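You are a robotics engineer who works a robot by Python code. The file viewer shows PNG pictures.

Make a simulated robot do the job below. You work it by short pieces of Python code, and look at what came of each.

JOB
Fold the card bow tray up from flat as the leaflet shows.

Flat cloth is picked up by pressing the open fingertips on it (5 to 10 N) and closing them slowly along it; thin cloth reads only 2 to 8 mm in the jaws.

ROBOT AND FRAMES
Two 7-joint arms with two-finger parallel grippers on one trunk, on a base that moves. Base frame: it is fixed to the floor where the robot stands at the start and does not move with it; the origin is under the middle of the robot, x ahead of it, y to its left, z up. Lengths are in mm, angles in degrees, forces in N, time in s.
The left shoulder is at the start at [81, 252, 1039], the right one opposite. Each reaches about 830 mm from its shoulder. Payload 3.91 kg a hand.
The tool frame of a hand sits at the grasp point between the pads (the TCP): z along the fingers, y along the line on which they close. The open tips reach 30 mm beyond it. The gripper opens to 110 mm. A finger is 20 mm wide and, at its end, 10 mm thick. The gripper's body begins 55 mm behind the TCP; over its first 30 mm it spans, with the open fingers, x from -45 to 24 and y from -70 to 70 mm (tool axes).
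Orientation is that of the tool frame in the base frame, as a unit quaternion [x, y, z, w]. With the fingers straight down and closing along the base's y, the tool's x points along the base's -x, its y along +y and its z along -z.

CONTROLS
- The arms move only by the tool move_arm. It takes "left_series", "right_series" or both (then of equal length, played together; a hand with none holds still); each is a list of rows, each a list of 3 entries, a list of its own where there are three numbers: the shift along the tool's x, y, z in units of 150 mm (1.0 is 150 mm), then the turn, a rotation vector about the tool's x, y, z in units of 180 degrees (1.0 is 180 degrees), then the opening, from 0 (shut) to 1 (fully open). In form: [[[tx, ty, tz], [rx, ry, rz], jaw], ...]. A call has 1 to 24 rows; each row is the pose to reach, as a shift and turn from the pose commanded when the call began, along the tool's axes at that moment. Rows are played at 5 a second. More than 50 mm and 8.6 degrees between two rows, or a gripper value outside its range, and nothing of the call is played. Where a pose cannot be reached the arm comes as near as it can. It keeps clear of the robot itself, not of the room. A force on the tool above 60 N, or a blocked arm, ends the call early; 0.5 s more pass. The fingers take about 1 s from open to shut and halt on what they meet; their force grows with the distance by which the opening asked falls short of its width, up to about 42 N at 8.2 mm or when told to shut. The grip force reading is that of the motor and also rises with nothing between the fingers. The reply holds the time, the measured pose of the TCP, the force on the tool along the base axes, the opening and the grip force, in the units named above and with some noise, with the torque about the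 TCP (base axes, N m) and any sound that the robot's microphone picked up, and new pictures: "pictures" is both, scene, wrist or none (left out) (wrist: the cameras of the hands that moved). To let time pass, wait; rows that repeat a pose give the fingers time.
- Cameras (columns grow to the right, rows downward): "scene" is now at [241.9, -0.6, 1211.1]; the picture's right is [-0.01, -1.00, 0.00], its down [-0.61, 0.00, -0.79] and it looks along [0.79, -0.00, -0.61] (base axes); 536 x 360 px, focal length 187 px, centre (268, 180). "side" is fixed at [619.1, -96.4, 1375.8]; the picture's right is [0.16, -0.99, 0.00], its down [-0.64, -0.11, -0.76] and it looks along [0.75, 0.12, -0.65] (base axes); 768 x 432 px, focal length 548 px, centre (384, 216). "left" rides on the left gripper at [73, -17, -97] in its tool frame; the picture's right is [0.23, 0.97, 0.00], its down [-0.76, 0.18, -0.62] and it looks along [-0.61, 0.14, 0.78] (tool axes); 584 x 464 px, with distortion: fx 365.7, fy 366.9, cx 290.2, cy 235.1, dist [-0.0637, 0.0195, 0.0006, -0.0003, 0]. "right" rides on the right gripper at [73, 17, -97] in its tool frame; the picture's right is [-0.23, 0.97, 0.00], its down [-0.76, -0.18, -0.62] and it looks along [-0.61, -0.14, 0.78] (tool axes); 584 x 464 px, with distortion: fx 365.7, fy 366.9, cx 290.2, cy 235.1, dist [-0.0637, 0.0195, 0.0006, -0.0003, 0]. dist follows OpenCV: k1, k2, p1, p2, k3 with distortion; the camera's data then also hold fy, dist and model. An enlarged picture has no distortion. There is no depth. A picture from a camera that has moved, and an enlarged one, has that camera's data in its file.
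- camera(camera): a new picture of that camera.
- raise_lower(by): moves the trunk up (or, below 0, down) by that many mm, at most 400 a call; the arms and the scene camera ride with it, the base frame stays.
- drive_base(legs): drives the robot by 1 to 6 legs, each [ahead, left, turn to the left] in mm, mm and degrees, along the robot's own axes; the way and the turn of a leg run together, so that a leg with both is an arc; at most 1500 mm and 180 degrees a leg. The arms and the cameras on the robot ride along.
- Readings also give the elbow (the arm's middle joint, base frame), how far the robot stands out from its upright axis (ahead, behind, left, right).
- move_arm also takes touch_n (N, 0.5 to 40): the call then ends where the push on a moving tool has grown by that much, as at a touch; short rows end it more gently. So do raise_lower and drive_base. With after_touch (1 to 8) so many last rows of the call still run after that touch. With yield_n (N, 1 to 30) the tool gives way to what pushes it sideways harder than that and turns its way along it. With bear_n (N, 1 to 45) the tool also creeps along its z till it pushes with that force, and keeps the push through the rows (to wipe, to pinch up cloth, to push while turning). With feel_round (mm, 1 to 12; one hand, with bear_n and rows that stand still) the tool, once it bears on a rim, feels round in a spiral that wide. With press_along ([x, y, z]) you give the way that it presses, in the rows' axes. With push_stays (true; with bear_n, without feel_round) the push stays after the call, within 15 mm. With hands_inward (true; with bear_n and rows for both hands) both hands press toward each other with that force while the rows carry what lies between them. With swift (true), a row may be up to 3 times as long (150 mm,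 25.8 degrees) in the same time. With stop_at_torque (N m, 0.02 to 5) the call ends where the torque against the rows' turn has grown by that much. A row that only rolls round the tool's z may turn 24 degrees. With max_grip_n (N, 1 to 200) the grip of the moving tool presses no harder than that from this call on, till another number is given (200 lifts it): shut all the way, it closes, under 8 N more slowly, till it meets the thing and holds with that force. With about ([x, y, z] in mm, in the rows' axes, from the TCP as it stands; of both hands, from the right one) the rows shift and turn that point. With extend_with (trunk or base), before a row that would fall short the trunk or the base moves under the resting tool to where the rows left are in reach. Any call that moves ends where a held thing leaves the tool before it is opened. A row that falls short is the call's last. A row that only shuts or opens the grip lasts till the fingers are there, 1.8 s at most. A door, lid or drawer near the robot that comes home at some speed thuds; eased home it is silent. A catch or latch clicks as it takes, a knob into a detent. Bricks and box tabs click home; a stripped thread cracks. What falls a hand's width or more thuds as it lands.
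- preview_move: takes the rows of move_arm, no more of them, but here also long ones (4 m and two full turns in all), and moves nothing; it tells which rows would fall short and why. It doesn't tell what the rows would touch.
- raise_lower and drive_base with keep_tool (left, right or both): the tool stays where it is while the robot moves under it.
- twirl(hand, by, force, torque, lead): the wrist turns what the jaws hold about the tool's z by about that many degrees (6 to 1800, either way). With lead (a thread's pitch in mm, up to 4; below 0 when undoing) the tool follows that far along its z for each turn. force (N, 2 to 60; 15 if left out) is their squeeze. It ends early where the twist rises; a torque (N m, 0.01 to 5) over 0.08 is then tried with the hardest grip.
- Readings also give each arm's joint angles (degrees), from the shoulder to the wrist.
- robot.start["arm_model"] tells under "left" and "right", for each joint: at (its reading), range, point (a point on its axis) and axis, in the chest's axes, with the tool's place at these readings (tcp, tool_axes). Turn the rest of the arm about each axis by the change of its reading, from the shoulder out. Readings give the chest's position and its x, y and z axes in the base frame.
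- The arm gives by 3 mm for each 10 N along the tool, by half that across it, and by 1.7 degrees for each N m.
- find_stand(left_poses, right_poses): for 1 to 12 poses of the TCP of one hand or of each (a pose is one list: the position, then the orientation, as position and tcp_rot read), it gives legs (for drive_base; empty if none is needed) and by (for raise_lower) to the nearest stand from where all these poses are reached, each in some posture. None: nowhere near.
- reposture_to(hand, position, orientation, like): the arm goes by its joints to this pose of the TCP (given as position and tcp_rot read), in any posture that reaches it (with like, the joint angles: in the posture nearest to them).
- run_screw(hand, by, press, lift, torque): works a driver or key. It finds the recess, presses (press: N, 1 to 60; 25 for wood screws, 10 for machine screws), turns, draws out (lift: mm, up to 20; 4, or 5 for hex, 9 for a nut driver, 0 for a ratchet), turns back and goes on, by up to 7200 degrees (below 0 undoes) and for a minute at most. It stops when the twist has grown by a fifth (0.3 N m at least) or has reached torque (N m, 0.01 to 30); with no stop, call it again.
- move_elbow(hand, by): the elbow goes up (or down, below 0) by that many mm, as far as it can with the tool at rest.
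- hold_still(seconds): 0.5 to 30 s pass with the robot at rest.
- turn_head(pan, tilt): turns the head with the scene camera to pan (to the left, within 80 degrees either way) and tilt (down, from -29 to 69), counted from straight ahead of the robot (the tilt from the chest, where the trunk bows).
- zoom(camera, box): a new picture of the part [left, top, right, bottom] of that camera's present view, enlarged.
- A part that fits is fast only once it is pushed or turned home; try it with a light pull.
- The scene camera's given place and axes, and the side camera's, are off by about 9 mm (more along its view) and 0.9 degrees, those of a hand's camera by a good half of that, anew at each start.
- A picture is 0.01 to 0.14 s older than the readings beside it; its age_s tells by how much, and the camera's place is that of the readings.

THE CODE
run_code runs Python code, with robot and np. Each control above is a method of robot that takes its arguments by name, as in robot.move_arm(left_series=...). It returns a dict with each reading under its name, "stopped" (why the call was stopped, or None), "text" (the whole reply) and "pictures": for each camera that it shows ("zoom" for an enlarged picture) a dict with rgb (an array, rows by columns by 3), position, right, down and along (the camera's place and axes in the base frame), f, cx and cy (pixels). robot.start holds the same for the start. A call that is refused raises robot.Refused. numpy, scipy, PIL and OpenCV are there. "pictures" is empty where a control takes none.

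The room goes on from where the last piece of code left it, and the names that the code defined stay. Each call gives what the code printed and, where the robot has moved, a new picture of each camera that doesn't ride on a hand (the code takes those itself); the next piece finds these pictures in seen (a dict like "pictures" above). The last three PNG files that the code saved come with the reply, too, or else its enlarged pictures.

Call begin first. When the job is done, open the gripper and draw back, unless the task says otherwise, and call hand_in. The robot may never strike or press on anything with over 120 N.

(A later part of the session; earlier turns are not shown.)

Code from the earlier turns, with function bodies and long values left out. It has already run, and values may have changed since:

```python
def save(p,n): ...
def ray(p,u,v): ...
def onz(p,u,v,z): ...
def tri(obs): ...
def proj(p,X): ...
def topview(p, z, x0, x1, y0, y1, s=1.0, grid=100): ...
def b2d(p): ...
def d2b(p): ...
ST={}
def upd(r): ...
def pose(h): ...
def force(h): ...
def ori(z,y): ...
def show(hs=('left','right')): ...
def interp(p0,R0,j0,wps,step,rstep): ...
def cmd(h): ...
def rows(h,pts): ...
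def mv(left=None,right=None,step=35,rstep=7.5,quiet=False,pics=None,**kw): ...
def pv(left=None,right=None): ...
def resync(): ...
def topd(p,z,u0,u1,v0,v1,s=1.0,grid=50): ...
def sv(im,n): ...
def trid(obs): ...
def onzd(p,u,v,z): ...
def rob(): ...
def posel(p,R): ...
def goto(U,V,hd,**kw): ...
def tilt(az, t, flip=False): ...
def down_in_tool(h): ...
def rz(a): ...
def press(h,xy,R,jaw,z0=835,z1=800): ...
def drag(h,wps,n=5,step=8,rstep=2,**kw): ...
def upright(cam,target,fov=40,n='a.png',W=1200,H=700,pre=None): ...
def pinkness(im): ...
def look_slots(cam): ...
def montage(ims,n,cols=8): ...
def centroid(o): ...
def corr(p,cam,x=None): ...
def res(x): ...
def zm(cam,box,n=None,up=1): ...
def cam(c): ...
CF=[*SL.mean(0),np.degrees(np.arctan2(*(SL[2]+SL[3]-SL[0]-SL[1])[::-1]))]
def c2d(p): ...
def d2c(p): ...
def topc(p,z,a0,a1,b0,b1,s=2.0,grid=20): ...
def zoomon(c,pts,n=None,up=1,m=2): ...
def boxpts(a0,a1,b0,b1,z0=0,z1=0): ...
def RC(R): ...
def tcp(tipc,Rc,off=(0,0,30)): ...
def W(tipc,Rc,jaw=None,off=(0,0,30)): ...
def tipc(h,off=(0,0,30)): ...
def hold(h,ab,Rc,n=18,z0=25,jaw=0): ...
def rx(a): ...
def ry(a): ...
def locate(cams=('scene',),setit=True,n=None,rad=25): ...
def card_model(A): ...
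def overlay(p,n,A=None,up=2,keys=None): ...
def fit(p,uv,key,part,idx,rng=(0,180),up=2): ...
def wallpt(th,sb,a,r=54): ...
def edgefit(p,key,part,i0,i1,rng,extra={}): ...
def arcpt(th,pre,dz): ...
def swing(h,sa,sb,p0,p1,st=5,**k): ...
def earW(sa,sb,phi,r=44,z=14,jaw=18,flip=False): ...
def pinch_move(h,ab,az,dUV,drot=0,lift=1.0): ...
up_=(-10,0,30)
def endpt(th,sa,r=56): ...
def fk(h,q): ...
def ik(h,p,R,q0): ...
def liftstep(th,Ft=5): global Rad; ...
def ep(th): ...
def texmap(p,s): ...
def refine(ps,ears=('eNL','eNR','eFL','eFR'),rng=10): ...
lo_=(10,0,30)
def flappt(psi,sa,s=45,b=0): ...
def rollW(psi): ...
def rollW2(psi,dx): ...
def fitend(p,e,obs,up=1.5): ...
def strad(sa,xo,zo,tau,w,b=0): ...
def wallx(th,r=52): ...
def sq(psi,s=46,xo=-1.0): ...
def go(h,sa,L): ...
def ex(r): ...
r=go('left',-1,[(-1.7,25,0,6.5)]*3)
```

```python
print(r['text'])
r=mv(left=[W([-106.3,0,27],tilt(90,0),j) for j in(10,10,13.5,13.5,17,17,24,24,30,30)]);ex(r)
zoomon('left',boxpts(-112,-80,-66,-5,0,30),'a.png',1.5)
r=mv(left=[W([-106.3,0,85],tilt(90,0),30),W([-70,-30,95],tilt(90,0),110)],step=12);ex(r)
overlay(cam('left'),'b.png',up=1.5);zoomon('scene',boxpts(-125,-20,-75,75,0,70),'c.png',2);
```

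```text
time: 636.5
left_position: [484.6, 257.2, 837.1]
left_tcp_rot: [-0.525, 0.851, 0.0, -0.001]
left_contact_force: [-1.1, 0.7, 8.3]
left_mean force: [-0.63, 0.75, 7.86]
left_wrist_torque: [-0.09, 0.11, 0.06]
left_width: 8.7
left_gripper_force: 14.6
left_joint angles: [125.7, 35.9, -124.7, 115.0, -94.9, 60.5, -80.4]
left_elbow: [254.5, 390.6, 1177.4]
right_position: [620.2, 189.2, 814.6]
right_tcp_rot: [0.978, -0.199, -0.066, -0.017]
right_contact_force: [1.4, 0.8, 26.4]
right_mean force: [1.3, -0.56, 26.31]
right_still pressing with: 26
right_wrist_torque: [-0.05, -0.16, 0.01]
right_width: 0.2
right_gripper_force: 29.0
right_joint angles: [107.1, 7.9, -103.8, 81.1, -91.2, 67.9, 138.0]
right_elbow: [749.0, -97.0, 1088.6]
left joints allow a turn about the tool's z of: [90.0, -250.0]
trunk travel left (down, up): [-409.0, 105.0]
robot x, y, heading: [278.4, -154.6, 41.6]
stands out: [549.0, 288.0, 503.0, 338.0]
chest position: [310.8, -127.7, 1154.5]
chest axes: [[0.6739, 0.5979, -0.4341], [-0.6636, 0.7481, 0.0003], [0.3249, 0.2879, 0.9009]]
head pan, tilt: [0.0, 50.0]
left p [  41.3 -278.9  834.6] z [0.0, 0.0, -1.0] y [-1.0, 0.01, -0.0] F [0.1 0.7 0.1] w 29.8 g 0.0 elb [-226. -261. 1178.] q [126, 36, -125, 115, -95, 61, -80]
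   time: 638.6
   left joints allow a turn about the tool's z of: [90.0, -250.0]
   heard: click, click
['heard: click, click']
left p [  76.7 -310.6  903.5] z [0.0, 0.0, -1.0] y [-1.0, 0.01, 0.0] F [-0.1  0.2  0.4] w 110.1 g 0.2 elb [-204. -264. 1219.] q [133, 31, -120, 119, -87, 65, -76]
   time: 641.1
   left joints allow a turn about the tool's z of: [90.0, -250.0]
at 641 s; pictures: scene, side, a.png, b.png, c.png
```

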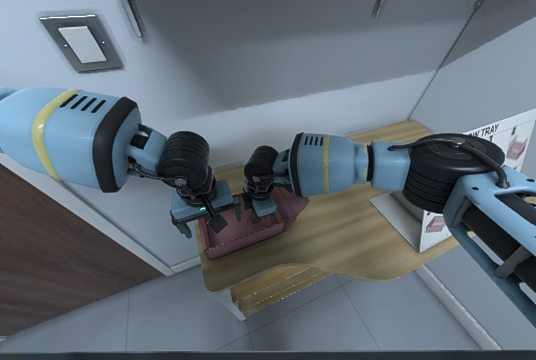

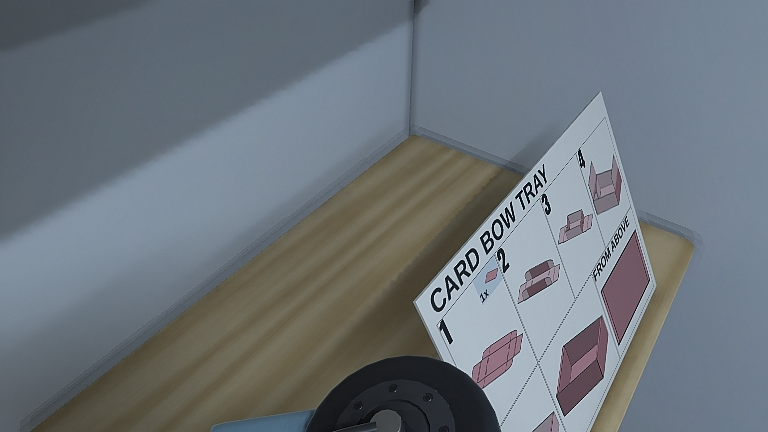

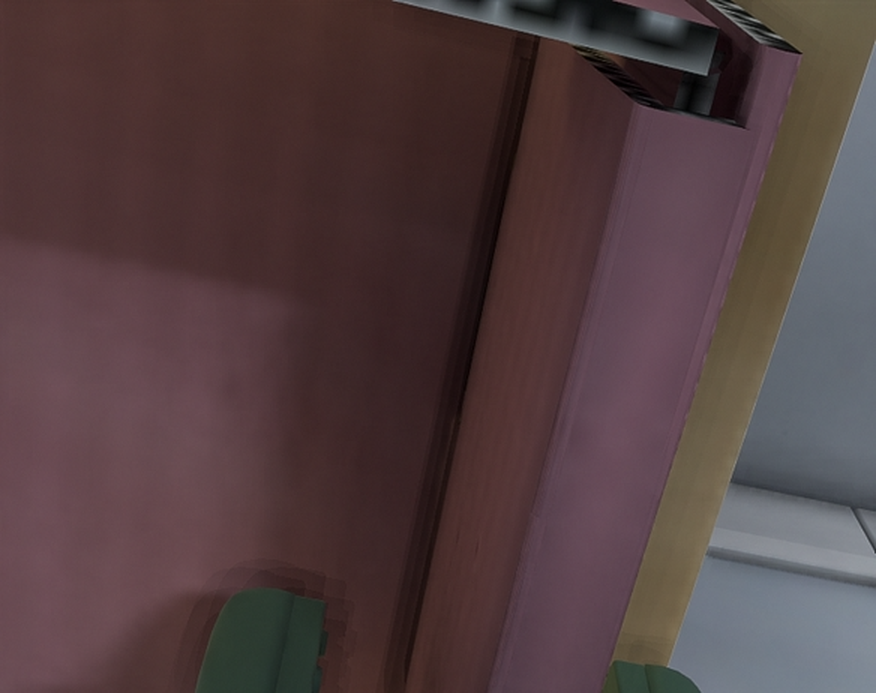

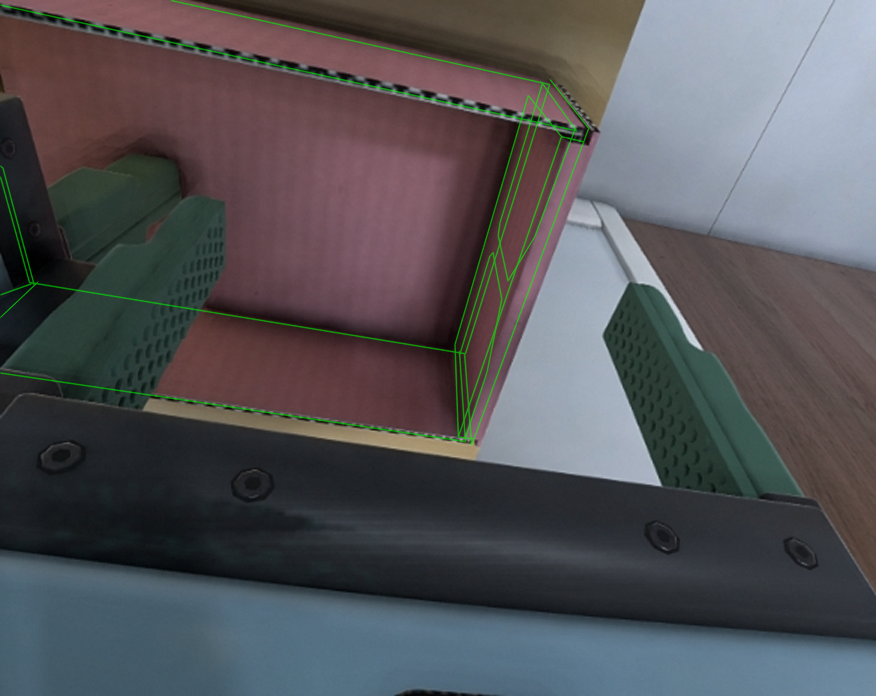

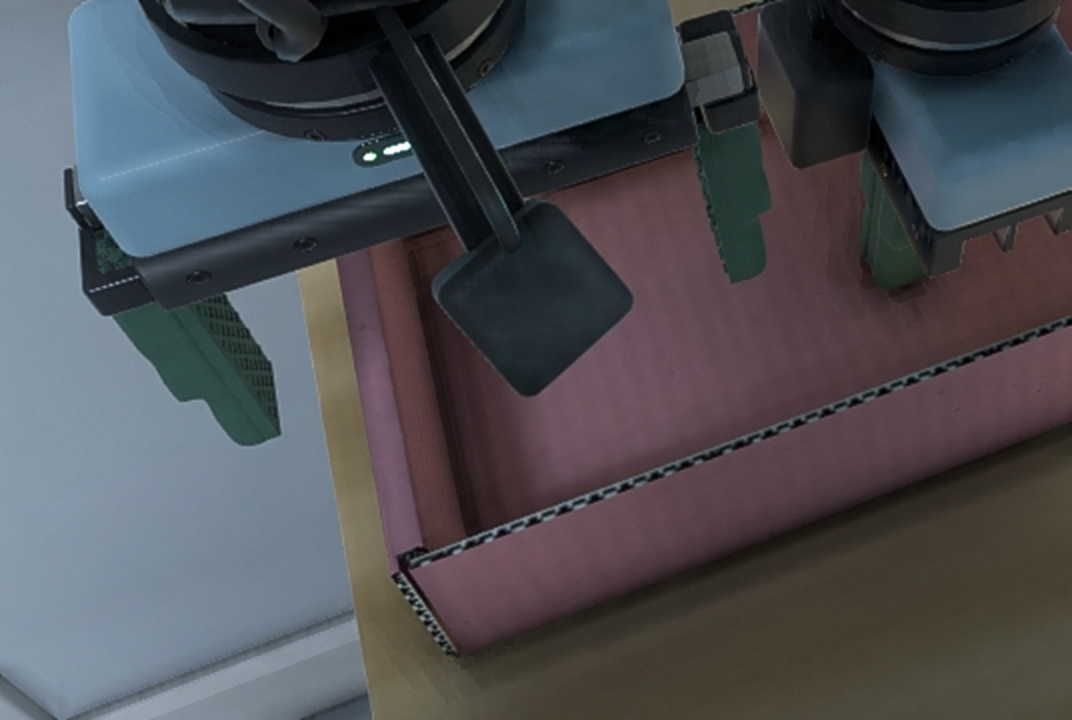

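```python
mv(left=[W([-150,0,120],tilt(80,0),0),([-50,-230,950],tilt(55,3))])
mv(right=[W([42,0,110],tilt(-176,8)),W([20,-20,135],tilt(-90,0),26),W([0,-67,110],tilt(0,0),26)])
pinch_move('right',[0,-67.3],0,[45,0],-180,lift=12)
CF[2]+=180;ANG={'N':90,'F':90,'eNL':90,'eNR':90,'eFL':90,'eFR':90,'L':59,'R':90,'R1':90,'R2':90}
mv(right=[W([10,0,150],tilt(-170,0),110)],quiet=True)
p=cam('right');refine([p],ears=('eNL','eFL'));overlay(p,'a.png',up=1.5)
overlay(zoomon('scene',boxpts(-200,130,-80,80,0,110)),'b.png');print(CF)
```

```text
left p [ -50.  -228.   947.9] z [0.04, 0.04, -1.0] y [-0.82, 0.58, -0.0] F [ 0.3 -0.8 -0.4] w 0.3 g 29.8 elb [-343. -314. 1217.] q [141, 57, -122, 120, -86, 72, -134]
   time: 642.8
   left joints allow a turn about the tool's z of: [30.0, -310.0]
right p [ 147.  -347.7  920.4] z [-0.0, -0.0, -1.0] y [0.0, 1.0, -0.0] F [ 0.6  0.3 -0.7] w 26.4 g 0.1 elb [ 426. -468. 1152.] q [117, 6, -98, 101, -90, 82, -17]
   time: 649.3
   right joints allow a turn about the tool's z of: [190.0, -150.0]
right p [ 147.8 -349.4  854.1] z [-0.0, 0.0, -1.0] y [0.01, 1.0, 0.0] F [-0.3 -0.1 -0.1] w 1.6 g 41.9 elb [ 425. -471. 1117.] q [111, 5, -103, 98, -97, 77, -17]
   time: 653.7
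   right joints allow a turn about the tool's z of: [190.0, -150.0]
right p [ 191.5 -214.9  853.8] z [0.0, 0.0, -1.0] y [-0.01, -1.0, -0.0] F [0.1 0.3 0.1] w 1.6 g 41.9 elb [ 376. -457. 1093.] q [107, -3, -96, 62, -95, 81, 134]
   time: 664.2
   right joints allow a turn about the tool's z of: [40.0, -300.0]
shift [5.1 1.3] turn -0.51 score -0.147
[np.float64(196.9418754138628), np.float64(-280.15015477032), np.float64(-0.9519912587024688)]
at 668 s; pictures: scene, side, a.png, b.png
```

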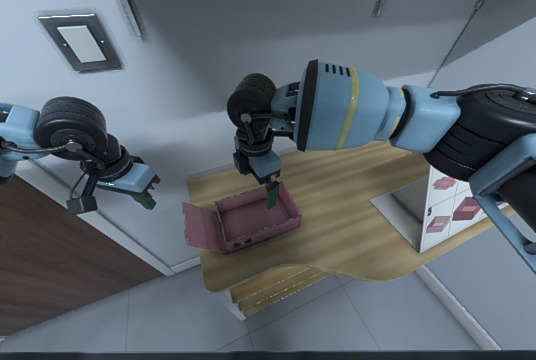

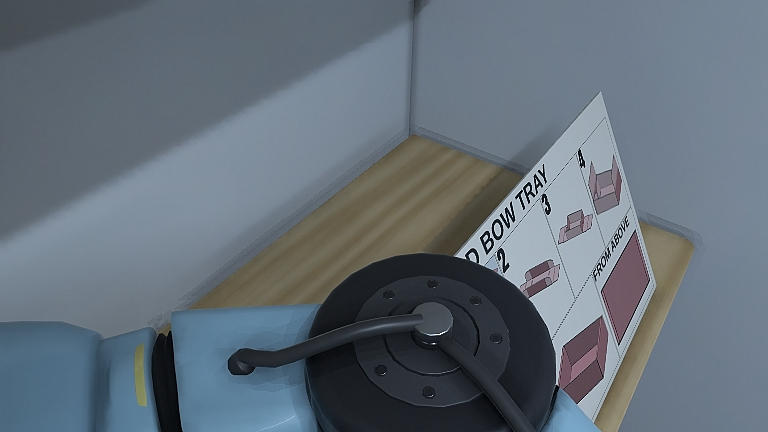

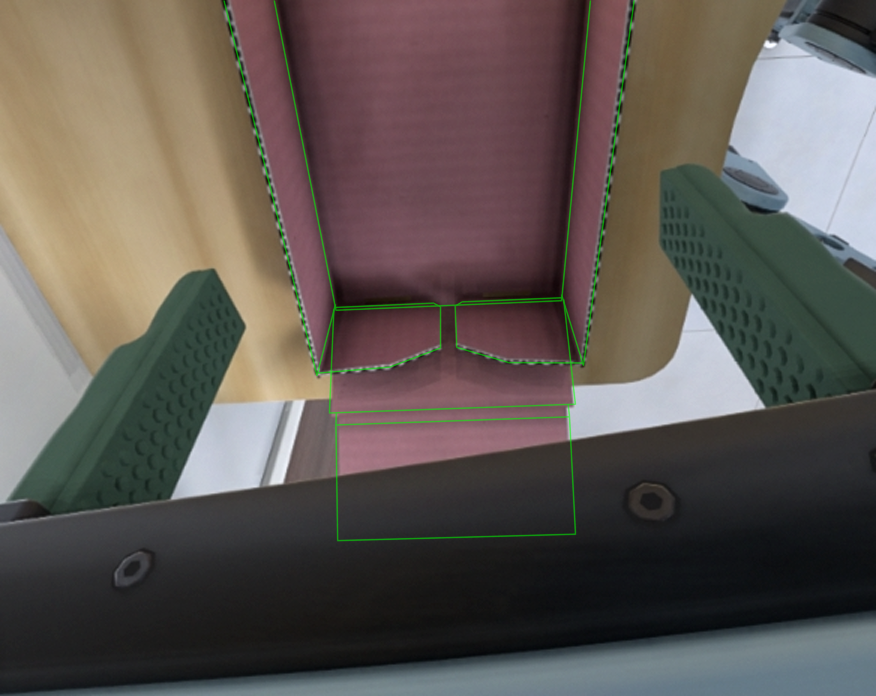

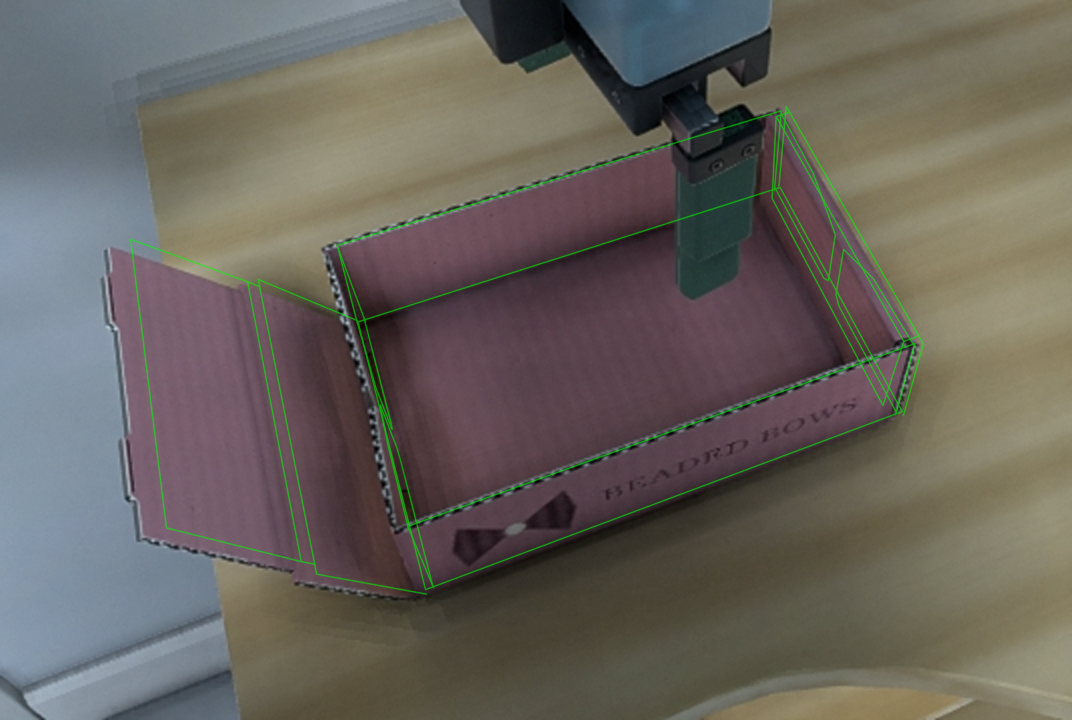

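```python
mv(right=[W([50,0,130],tilt(-176,10),0)]*3,quiet=True)
hold('right',[52,0],tilt(-176,10),n=26,z0=18)
R55=tilt(8,55)
for x in [W([-215,20,125],tilt(30,25),0,up_),W([-205,0,105],tilt(15,45),0,up_),W(endpt(48,-1,118),R55,0,up_)]:
    mv(left=[x],step=15)
ANG['L']=57;overlay(cam('left'),'a.png',up=1.5);zoomon('scene',boxpts(-280,130,-80,80,0,130),'b.png',2);
```

```text
touch [50.1  0.9  5.2] True
right p [ 252.2 -279.9  814.2] z [-0.17, -0.01, -0.98] y [0.05, -1.0, -0.0] F [ 0.6 -4.6 26.3] w 0.0 g 31.4 elb [ 480. -507. 1062.] q [101, 17, -94, 83, -96, 73, 130]
   time: 673.2
   right joints allow a turn about the tool's z of: [40.0, -300.0]
left p [ -39.  -268.   928.4] z [0.37, 0.2, -0.91] y [-0.48, 0.88, -0.0] F [ 0.7 -0.2  0.7] w 0.3 g 29.6 elb [-402. -353. 1176.] q [136, 70, -122, 136, -108, 54, -149]
   time: 674.7
   left joints allow a turn about the tool's z of: [30.0, -320.0]
left p [ -37.1 -281.9  898.6] z [0.69, 0.18, -0.71] y [-0.24, 0.97, 0.01] F [-0.3 -0.1  0.6] w 0.3 g 29.6 elb [-443. -398. 1145.] q [126, 81, -127, 136, -114, 26, -173]
   time: 675.9
   left joints allow a turn about the tool's z of: [0.0, -350.0]
left p [ -27.9 -282.   887.5] z [0.75, 0.15, -0.64] y [-0.19, 0.98, 0.0] F [ 1.5 -0.5  0.1] w 0.3 g 29.1 elb [-428. -381. 1164.] q [138, 76, -145, 133, -117, 13, -172]
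   time: 676.8
   left hand out of reach, approached as far as the arm can: row 2 (row 2: joint 3, 7 at its end (1 is at the shoulder); short by 12.0 mm and 6.0 degrees)
   left joints allow a turn about the tool's z of: [0.0, -360.0]
at 677 s; pictures: scene, side, a.png, b.png
```

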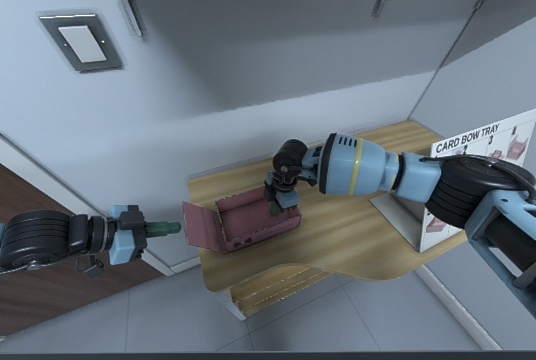

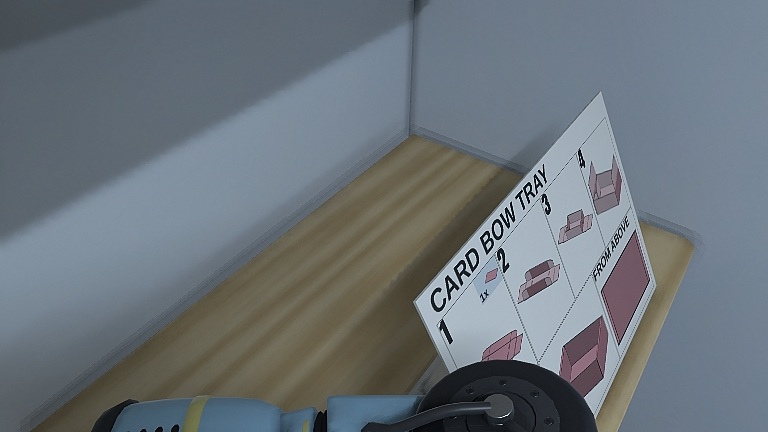

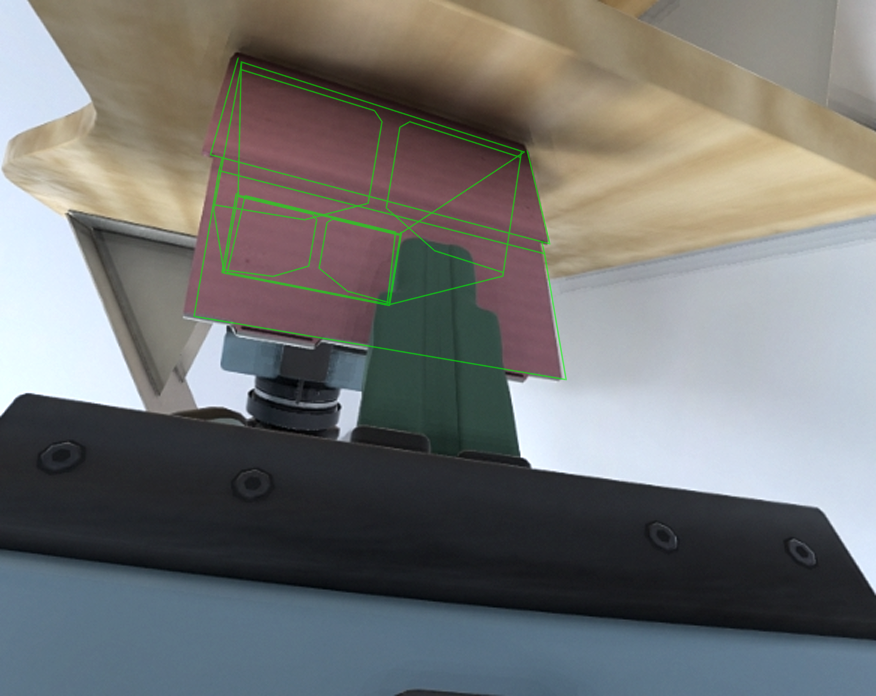

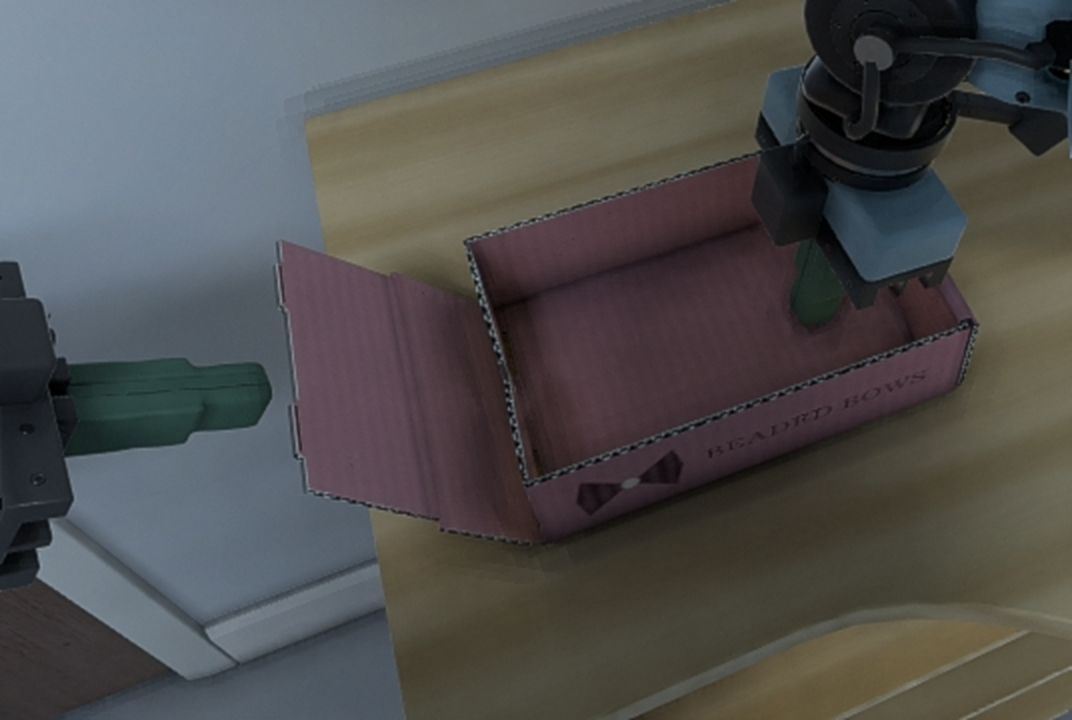

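```python
r=upd(robot.move_elbow(hand='left',by=-80));resync();show(['left'])
R55=tilt(14,52)
pv(left=[W(endpt(t,-1,118),R55,0,up_) for t in(48,60,75,90)])
mv(left=[W(endpt(48,-1,118),R55,0,up_)],step=10)
```

```text
left p [ -27.8 -281.9  887.6] z [0.75, 0.15, -0.64] y [-0.19, 0.98, 0.0] F [0.2 0.  0.1] w 0.3 g 29.9 elb [-428. -381. 1164.] q [138, 76, -145, 133, -117, 13, -172]
   time: 677.3
   left hand out of reach, approached as far as the arm can: row 1
every row is in reach
left p [ -21.4 -283.8  878.8] z [0.77, 0.18, -0.62] y [-0.22, 0.97, 0.0] F [ 0.1 -0.   0.3] w 0.3 g 29.9 elb [-433. -381. 1144.] q [126, 77, -134, 133, -132, 13, -159]
   time: 678.2
   left joints allow a turn about the tool's z of: [30.0, -350.0]
at 678 s; pictures: scene, side
```

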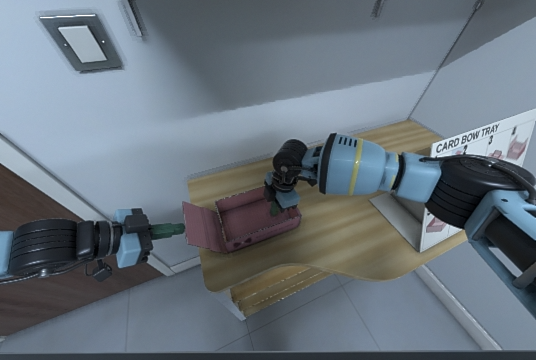

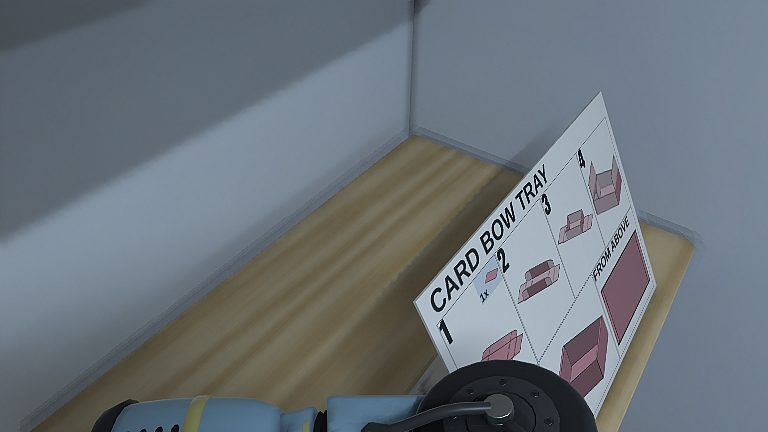

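```python
def chk(r):
    assert not r['stopped'] and 'out of reach' not in r['text']
chk(mv(left=[W(endpt(t,-1,np.interp(t,[50,70],[118,122])),R55,0,up_) for t in np.arange(50,91,2.5)],step=10));print(tipc('left',up_))
def rollC(psi,dx=0):
    tl=np.clip(psi+15,12,52);mis=np.radians(psi-tl)
    s=np.interp(psi,[0,52,90],[54,46,49.7-10*np.cos(np.radians(38))]);q=np.array(flappt(psi,-1,s));t=np.radians(psi)
    q+=10*abs(np.sin(mis))*np.array([-np.sin(t),0,np.cos(t)]);q[0]+=dx
    return W(q,tilt(14,tl),0)
for p0,p1 in((88,65),(62,40),(37,15),(12,-12)):
    chk(mv(left=[rollC(t) for t in np.linspace(p0,p1,9)]));print(p1,tipc('left',lo_))
ANG.update(L=90,L1=51,L2=51);overlay(cam('left'),'a.png',up=1.5);zoomon('scene',boxpts(-200,130,-80,80,0,130),'b.png',2);
```

```text
left p [  57.8 -284.7  913.4] z [0.77, 0.18, -0.62] y [-0.22, 0.97, 0.0] F [-0.9  0.7  0.3] w 0.3 g 29.3 elb [-378. -328. 1140.] q [117, 65, -117, 134, -141, 24, -139]
   time: 682.0
   left joints allow a turn about the tool's z of: [60.0, -360.0]
[-110.2    0.4  122.8]
left p [  81.3 -285.4  913.5] z [0.77, 0.18, -0.62] y [-0.22, 0.97, 0.0] F [-1.6 -0.   1.3] w 0.3 g 29.5 elb [-355. -310. 1134.] q [116, 60, -115, 132, -144, 26, -133]
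   time: 684.1
   left joints allow a turn about the tool's z of: [60.0, -360.0]
65 [-98.6  -2.9 107.1]
left p [ 101.  -284.7  904.1] z [0.77, 0.18, -0.62] y [-0.22, 0.98, 0.0] F [-3.   0.1 -0.2] w 0.3 g 29.4 elb [-336. -300. 1124.] q [112, 56, -112, 130, -147, 28, -130]
   time: 686.4
   left joints allow a turn about the tool's z of: [60.0, -360.0]
40 [-79.   -2.   97.7]
left p [ 125.6 -284.   894.1] z [0.49, 0.11, -0.87] y [-0.22, 0.98, -0.0] F [0.8 2.  1.7] w 0.3 g 29.8 elb [-245. -267. 1186.] q [127, 39, -121, 122, -115, 40, -140]
   time: 688.6
   left joints allow a turn about the tool's z of: [60.0, -360.0]
15 [-65.1  -3.6  83.1]
left p [ 140.1 -281.8  873.2] z [0.2, 0.05, -0.98] y [-0.22, 0.97, 0.0] F [ 0.3 -0.6  0.8] w 0.3 g 30.2 elb [-169. -261. 1200.] q [128, 26, -122, 110, -94, 51, -151]
   time: 690.7
   left joints allow a turn about the tool's z of: [20.0, -320.0]
-12 [-60.4  -3.4  61.8]
at 691 s; pictures: scene, side, a.png, b.png
```

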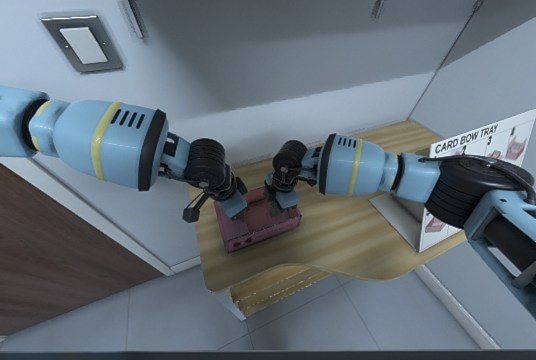

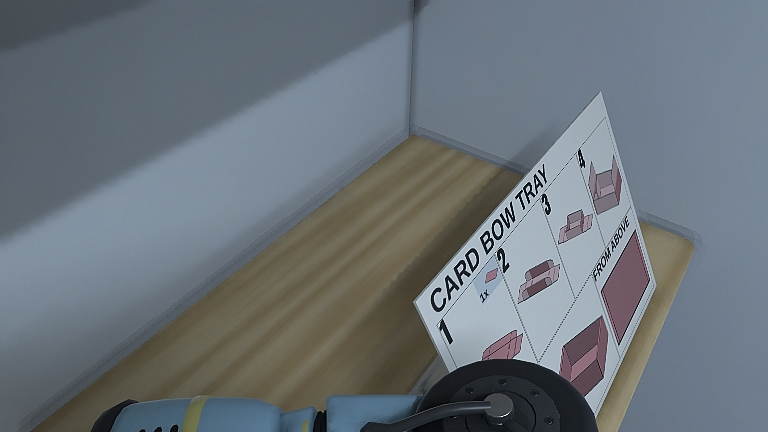

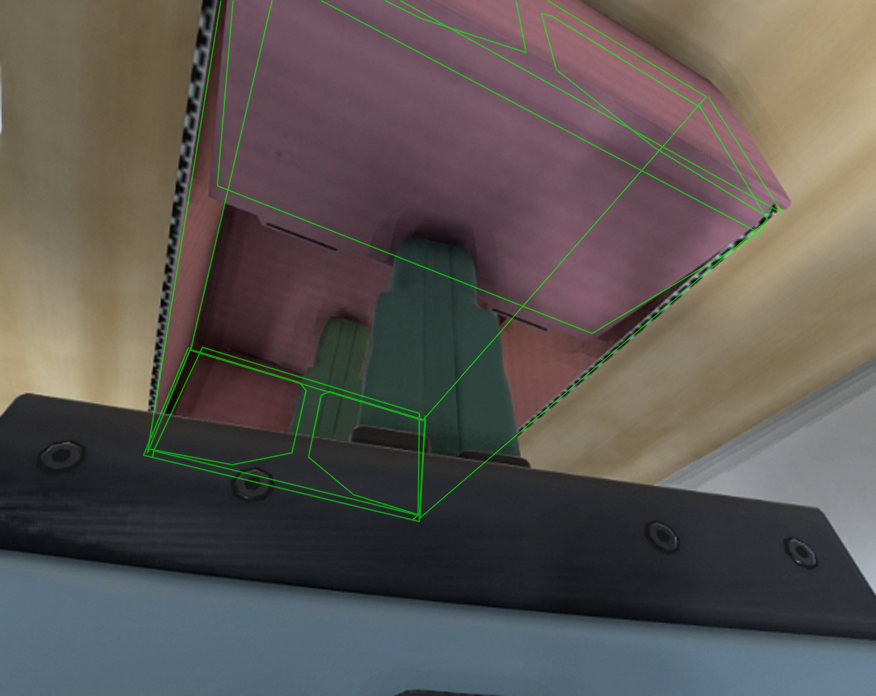

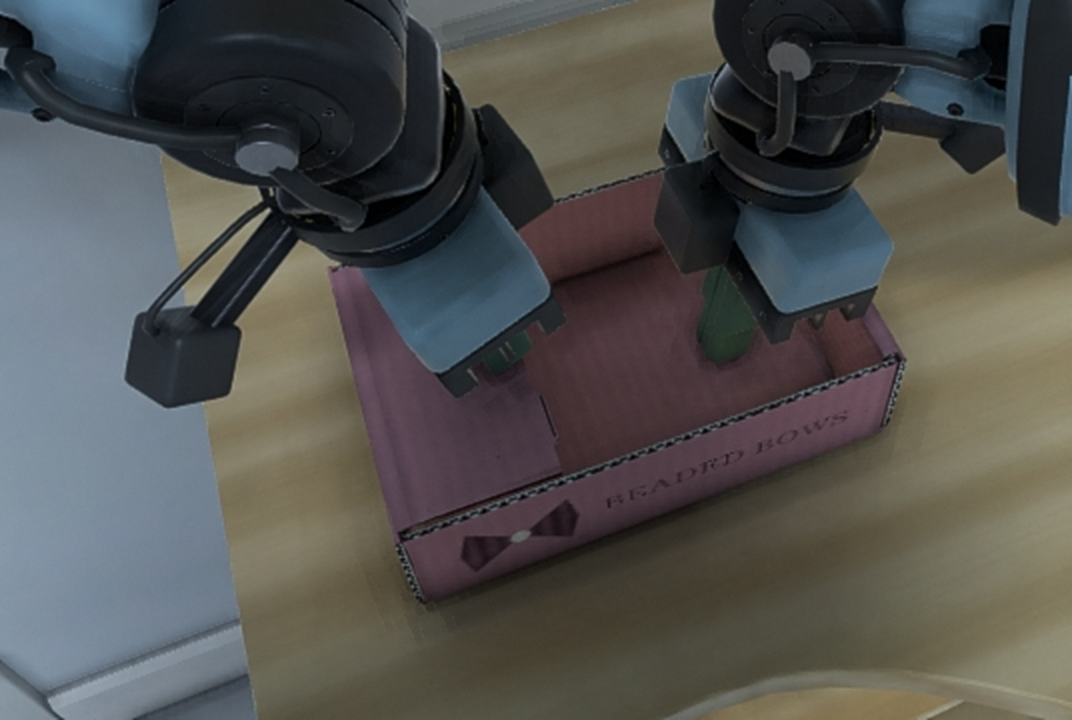

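```python
for p0,p1 in((-14,-28),(-30,-42)):
    chk(mv(left=[rollW2(t,np.interp(t,[-30,-12],[3,0])) for t in np.linspace(p0,p1,8)]));print(p1,tipc('left',lo_))
chk(mv(left=[rollW2(t,2) for t in np.linspace(-40,40,17)]+[W([-85,0,125],tilt(20,12),0,lo_),W([-115,-20,135],tilt(90,0),100)],step=15))
ANG.update(L=66,L1=44,L2=44)
p=cam('left');overlay(p,'a.png',up=1.5)
```

```text
left p [ 138.9 -279.7  862.1] z [0.2, 0.04, -0.98] y [-0.19, 0.98, 0.0] F [-0.5 -0.3  2.2] w 0.3 g 29.8 elb [-168. -257. 1196.] q [127, 25, -123, 109, -95, 50, -153]
   time: 692.6
   left joints allow a turn about the tool's z of: [10.0, -330.0]
-28 [-61.5  -1.1  50.7]
left p [ 135.4 -278.8  850.9] z [0.2, 0.04, -0.98] y [-0.19, 0.98, 0.0] F [ 0.5 -1.   1.7] w 0.3 g 29.9 elb [-173. -258. 1190.] q [126, 26, -123, 109, -97, 49, -153]
   time: 694.5
   left joints allow a turn about the tool's z of: [20.0, -330.0]
-42 [-65.1  -0.3  39.5]
left p [  80.8 -300.   945.8] z [-0.0, -0.0, -1.0] y [-1.0, 0.02, 0.0] F [-0.8  0.4 -0.1] w 100.3 g 0.2 elb [-196. -275. 1264.] q [140, 30, -122, 117, -78, 64, -81]
   time: 701.2
   left joints allow a turn about the tool's z of: [90.0, -260.0]
at 701 s; pictures: scene, side, a.png
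```

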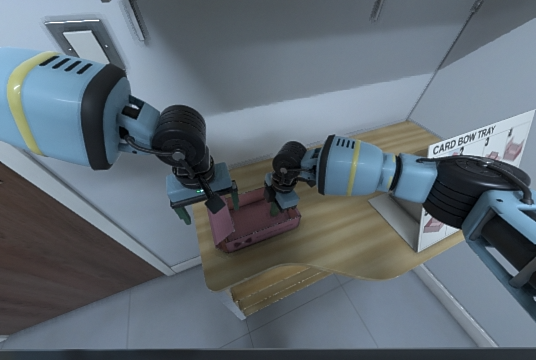

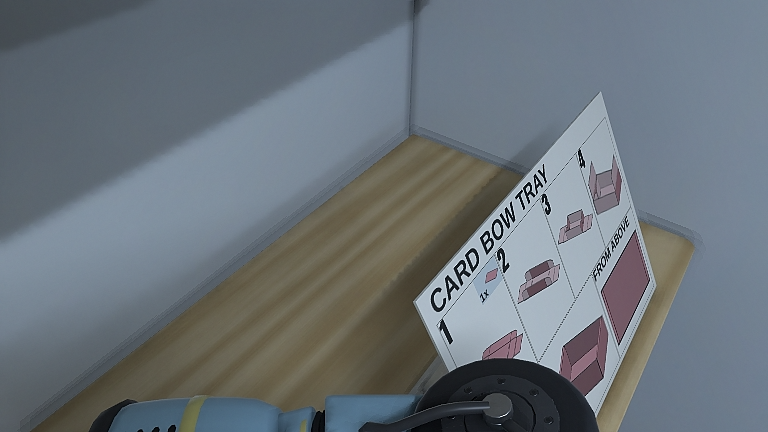

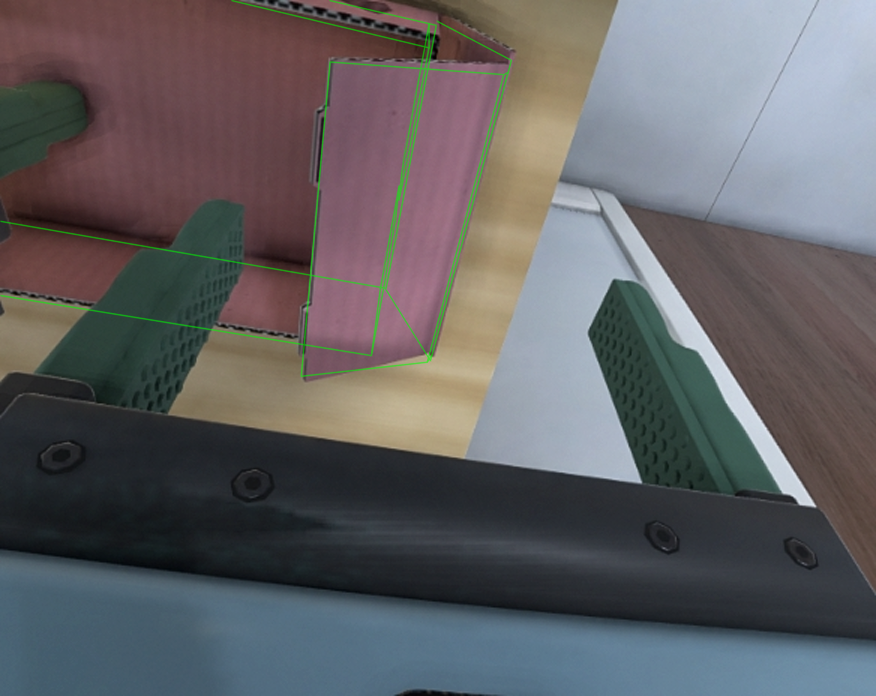

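```python
chk(mv(left=[strad(-1,-38-60*.42,46+60*.906,25,100)],step=15))
chk(mv(left=[strad(-1,-38,46,25,100)],step=6,touch_n=3))
chk(mv(left=[strad(-1,*wallx(t),25,np.interp(t,[60,85],[100,85])) for t in np.arange(56,89.1,3)]+[strad(-1,*wallx(89.5),25,85)]*2))
print(tipc('left',(0,42.5,30)))
ANG['L']=90;overlay(cam('left'),'a.png',up=1.5)
go('left',-1,[(-1.3,52,t,w) for t,w in zip(np.linspace(25,22,7),np.linspace(80,58,7))])
go('left',-1,[sq(p_,xo=-1.4) for p_ in(-8,-20,-30,-38,-46)])
go('left',-1,[sq(p_,xo=-1.5) for p_ in(-53,-59,-65)])
ANG.update(L=90,L1=77.5,L2=77.5);overlay(cam('left'),'b.png',up=1.5)
```

```text
left p [  56.7 -278.3  929.3] z [0.43, -0.01, -0.91] y [-0.9, 0.02, -0.43] F [-0.4 -0.2 -0.3] w 100.3 g 0.1 elb [-312. -293. 1216.] q [135, 50, -124, 124, -90, 43, -89]
   time: 702.6
   left joints allow a turn about the tool's z of: [80.0, -260.0]
left p [  81.2 -278.   875.1] z [0.42, -0.01, -0.91] y [-0.91, 0.02, -0.42] F [ 0.4 -0.2  0. ] w 100.3 g 0.1 elb [-270. -274. 1192.] q [127, 43, -125, 119, -99, 38, -82]
   time: 705.5
   left joints allow a turn about the tool's z of: [90.0, -260.0]
left p [ 110.6 -279.2  879.4] z [0.42, -0.01, -0.91] y [-0.91, 0.02, -0.42] F [-2.9 -0.   1.8] w 84.8 g 0.7 elb [-242. -269. 1192.] q [126, 38, -123, 116, -98, 39, -80]
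   time: 708.4
   left joints allow a turn about the tool's z of: [90.0, -260.0]
[-112.5   -0.6   54.4]
[-1.3 52.  22.  58. ] outer [-113.5    0.4   54.6] w 58.1 g 1.5 F [-3.5 -0.8  2.2] None []
[-1.4 31.1  6.4 41. ] outer [-113.2   -1.7   34.5] w 41.2 g 2.7 F [-3.8  1.2  6.1] None []
[-1.5 25.7  0.  29. ] outer [-113.1   -1.9   29.4] w 29.1 g 3.9 F [-5.1 -0.6  7.7] None []
at 715 s; pictures: scene, side, a.png, b.png
```

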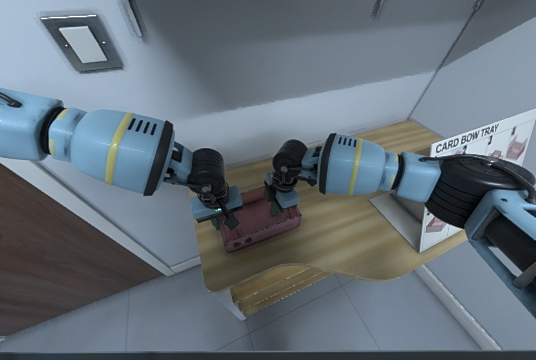

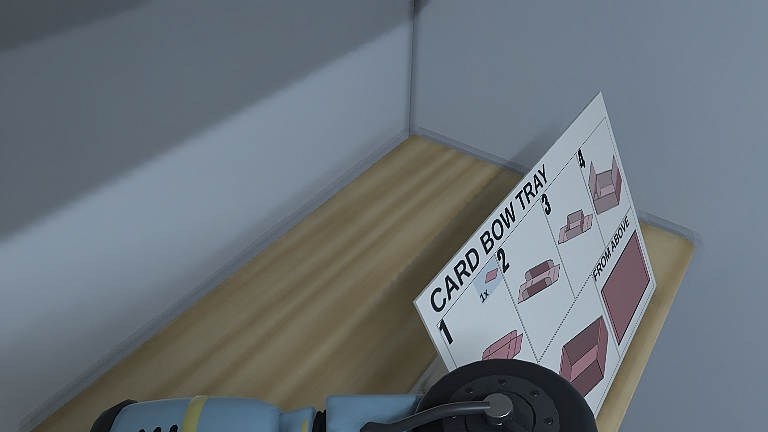

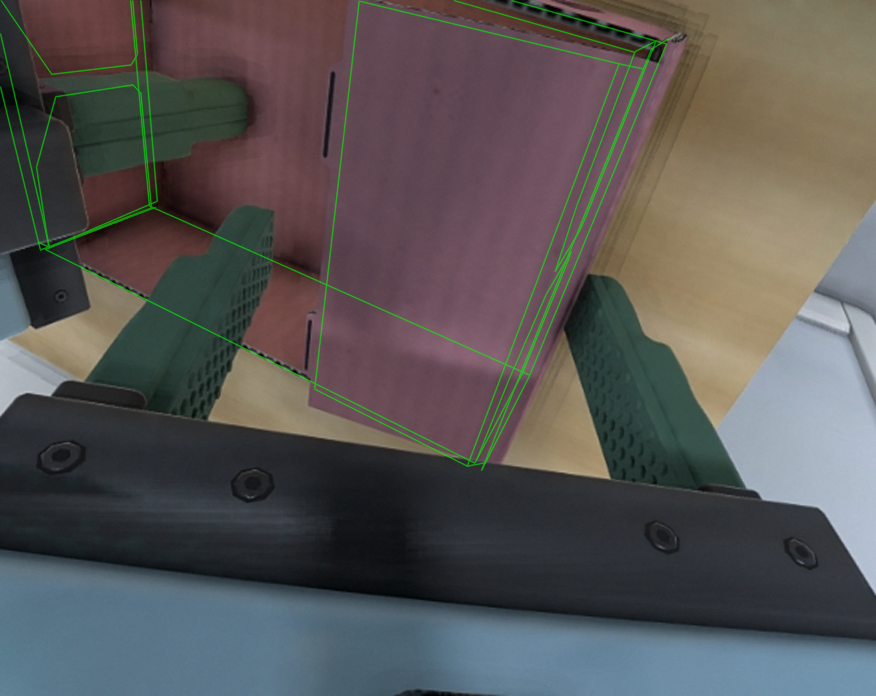

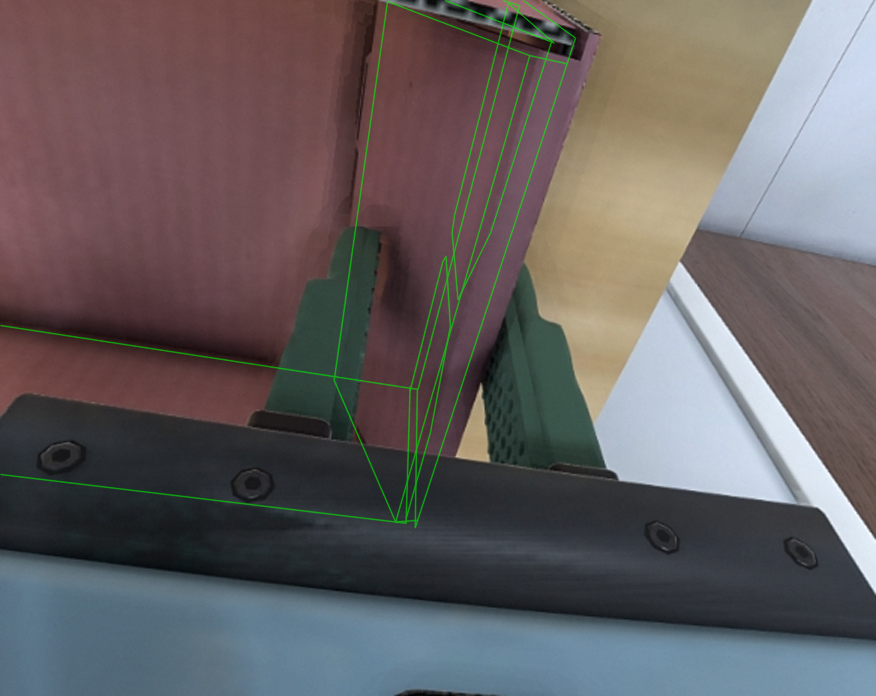

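```python
for z_,t_,w_ in((26,0,24.5),(27.5,1.5,20.8),(28,3,17),(28,4.5,13.3),(28,3,10),(27,0,6.5)):
    r=go('left',-1,[(-3.2,z_,t_,w_)]*3);ex(r)
zoomon('left',boxpts(-114,-80,-66,-5,0,30),'a.png',1.5);
```

```text
[-3.2 26.   0.  24.5] outer [-112.9   -0.6   28.4] w 24.9 g 2.8 F [-1.6 -0.8  3.8] None []
[-3.2 27.5  1.5 20.8] outer [-113.3   -1.    27.6] w 21.8 g 5.8 F [1.3 1.6 0.5] None []
[-3.2 28.   3.  17. ] outer [-112.9   -0.4   27. ] w 19.1 g 13.2 F [ 2.   0.2 -0.7] None []
[-3.2 28.   4.5 13.3] outer [-114.2   -1.3   27.8] w 16.2 g 15.5 F [3.7 1.8 1. ] None []
[-3.2 28.   3.  10. ] outer [-113.9   -1.4   28.1] w 15.6 g 24.3 F [3.6 1.5 1.5] None []
[-3.2 27.   0.   6.5] outer [-113.4   -0.4   30.4] w 9.4 g 17.1 F [1.2 1.5 7.3] None []
at 723 s; pictures: scene, side, a.png
```

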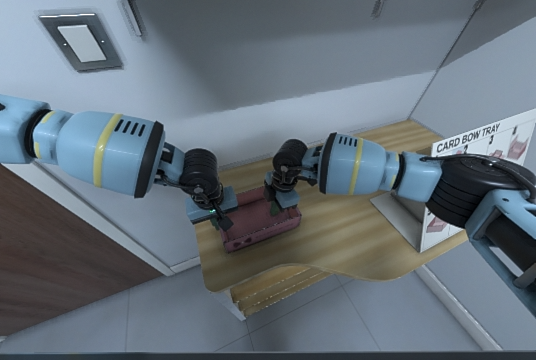

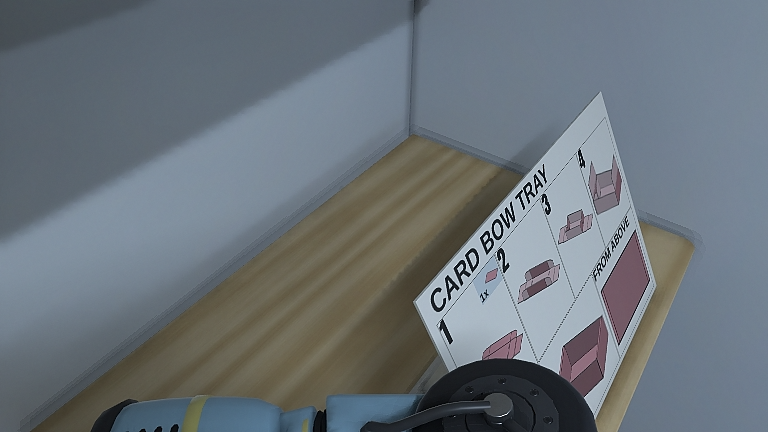

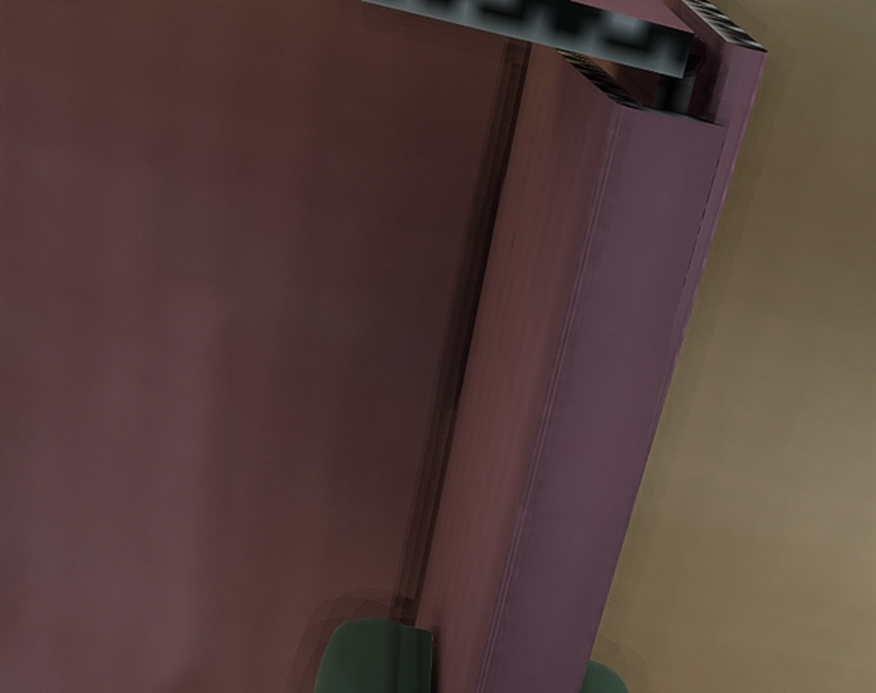

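```python
r=go('left',-1,[(-2.0,28,0,3.3)]*4);ex(r)
zoomon('left',boxpts(-114,-80,-66,-5,0,30),'a.png',1.5)
r=mv(left=[W([-108,0,29],tilt(90,0),j) for j in(7,7,10.5,10.5,14,14,17.5,17.5,24,24,30,30)]);ex(r)
zoomon('left',boxpts(-114,-80,-66,-5,0,30),'b.png',1.5);
```

```text
[-2.  28.   0.   3.3] outer [-113.5   -0.4   30.3] w 8.5 g 24.8 F [5.3 2.9 3.6] None []
left p [  88.9 -278.6  838. ] z [0.0, -0.0, -1.0] y [-1.0, 0.02, -0.0] F [ 0.2 -0.4  0.1] w 29.8 g 0.0 elb [-174. -256. 1196.] q [128, 26, -126, 109, -89, 58, -81]
   time: 727.8
   left joints allow a turn about the tool's z of: [90.0, -250.0]
at 728 s; pictures: scene, side, a.png, b.png
```

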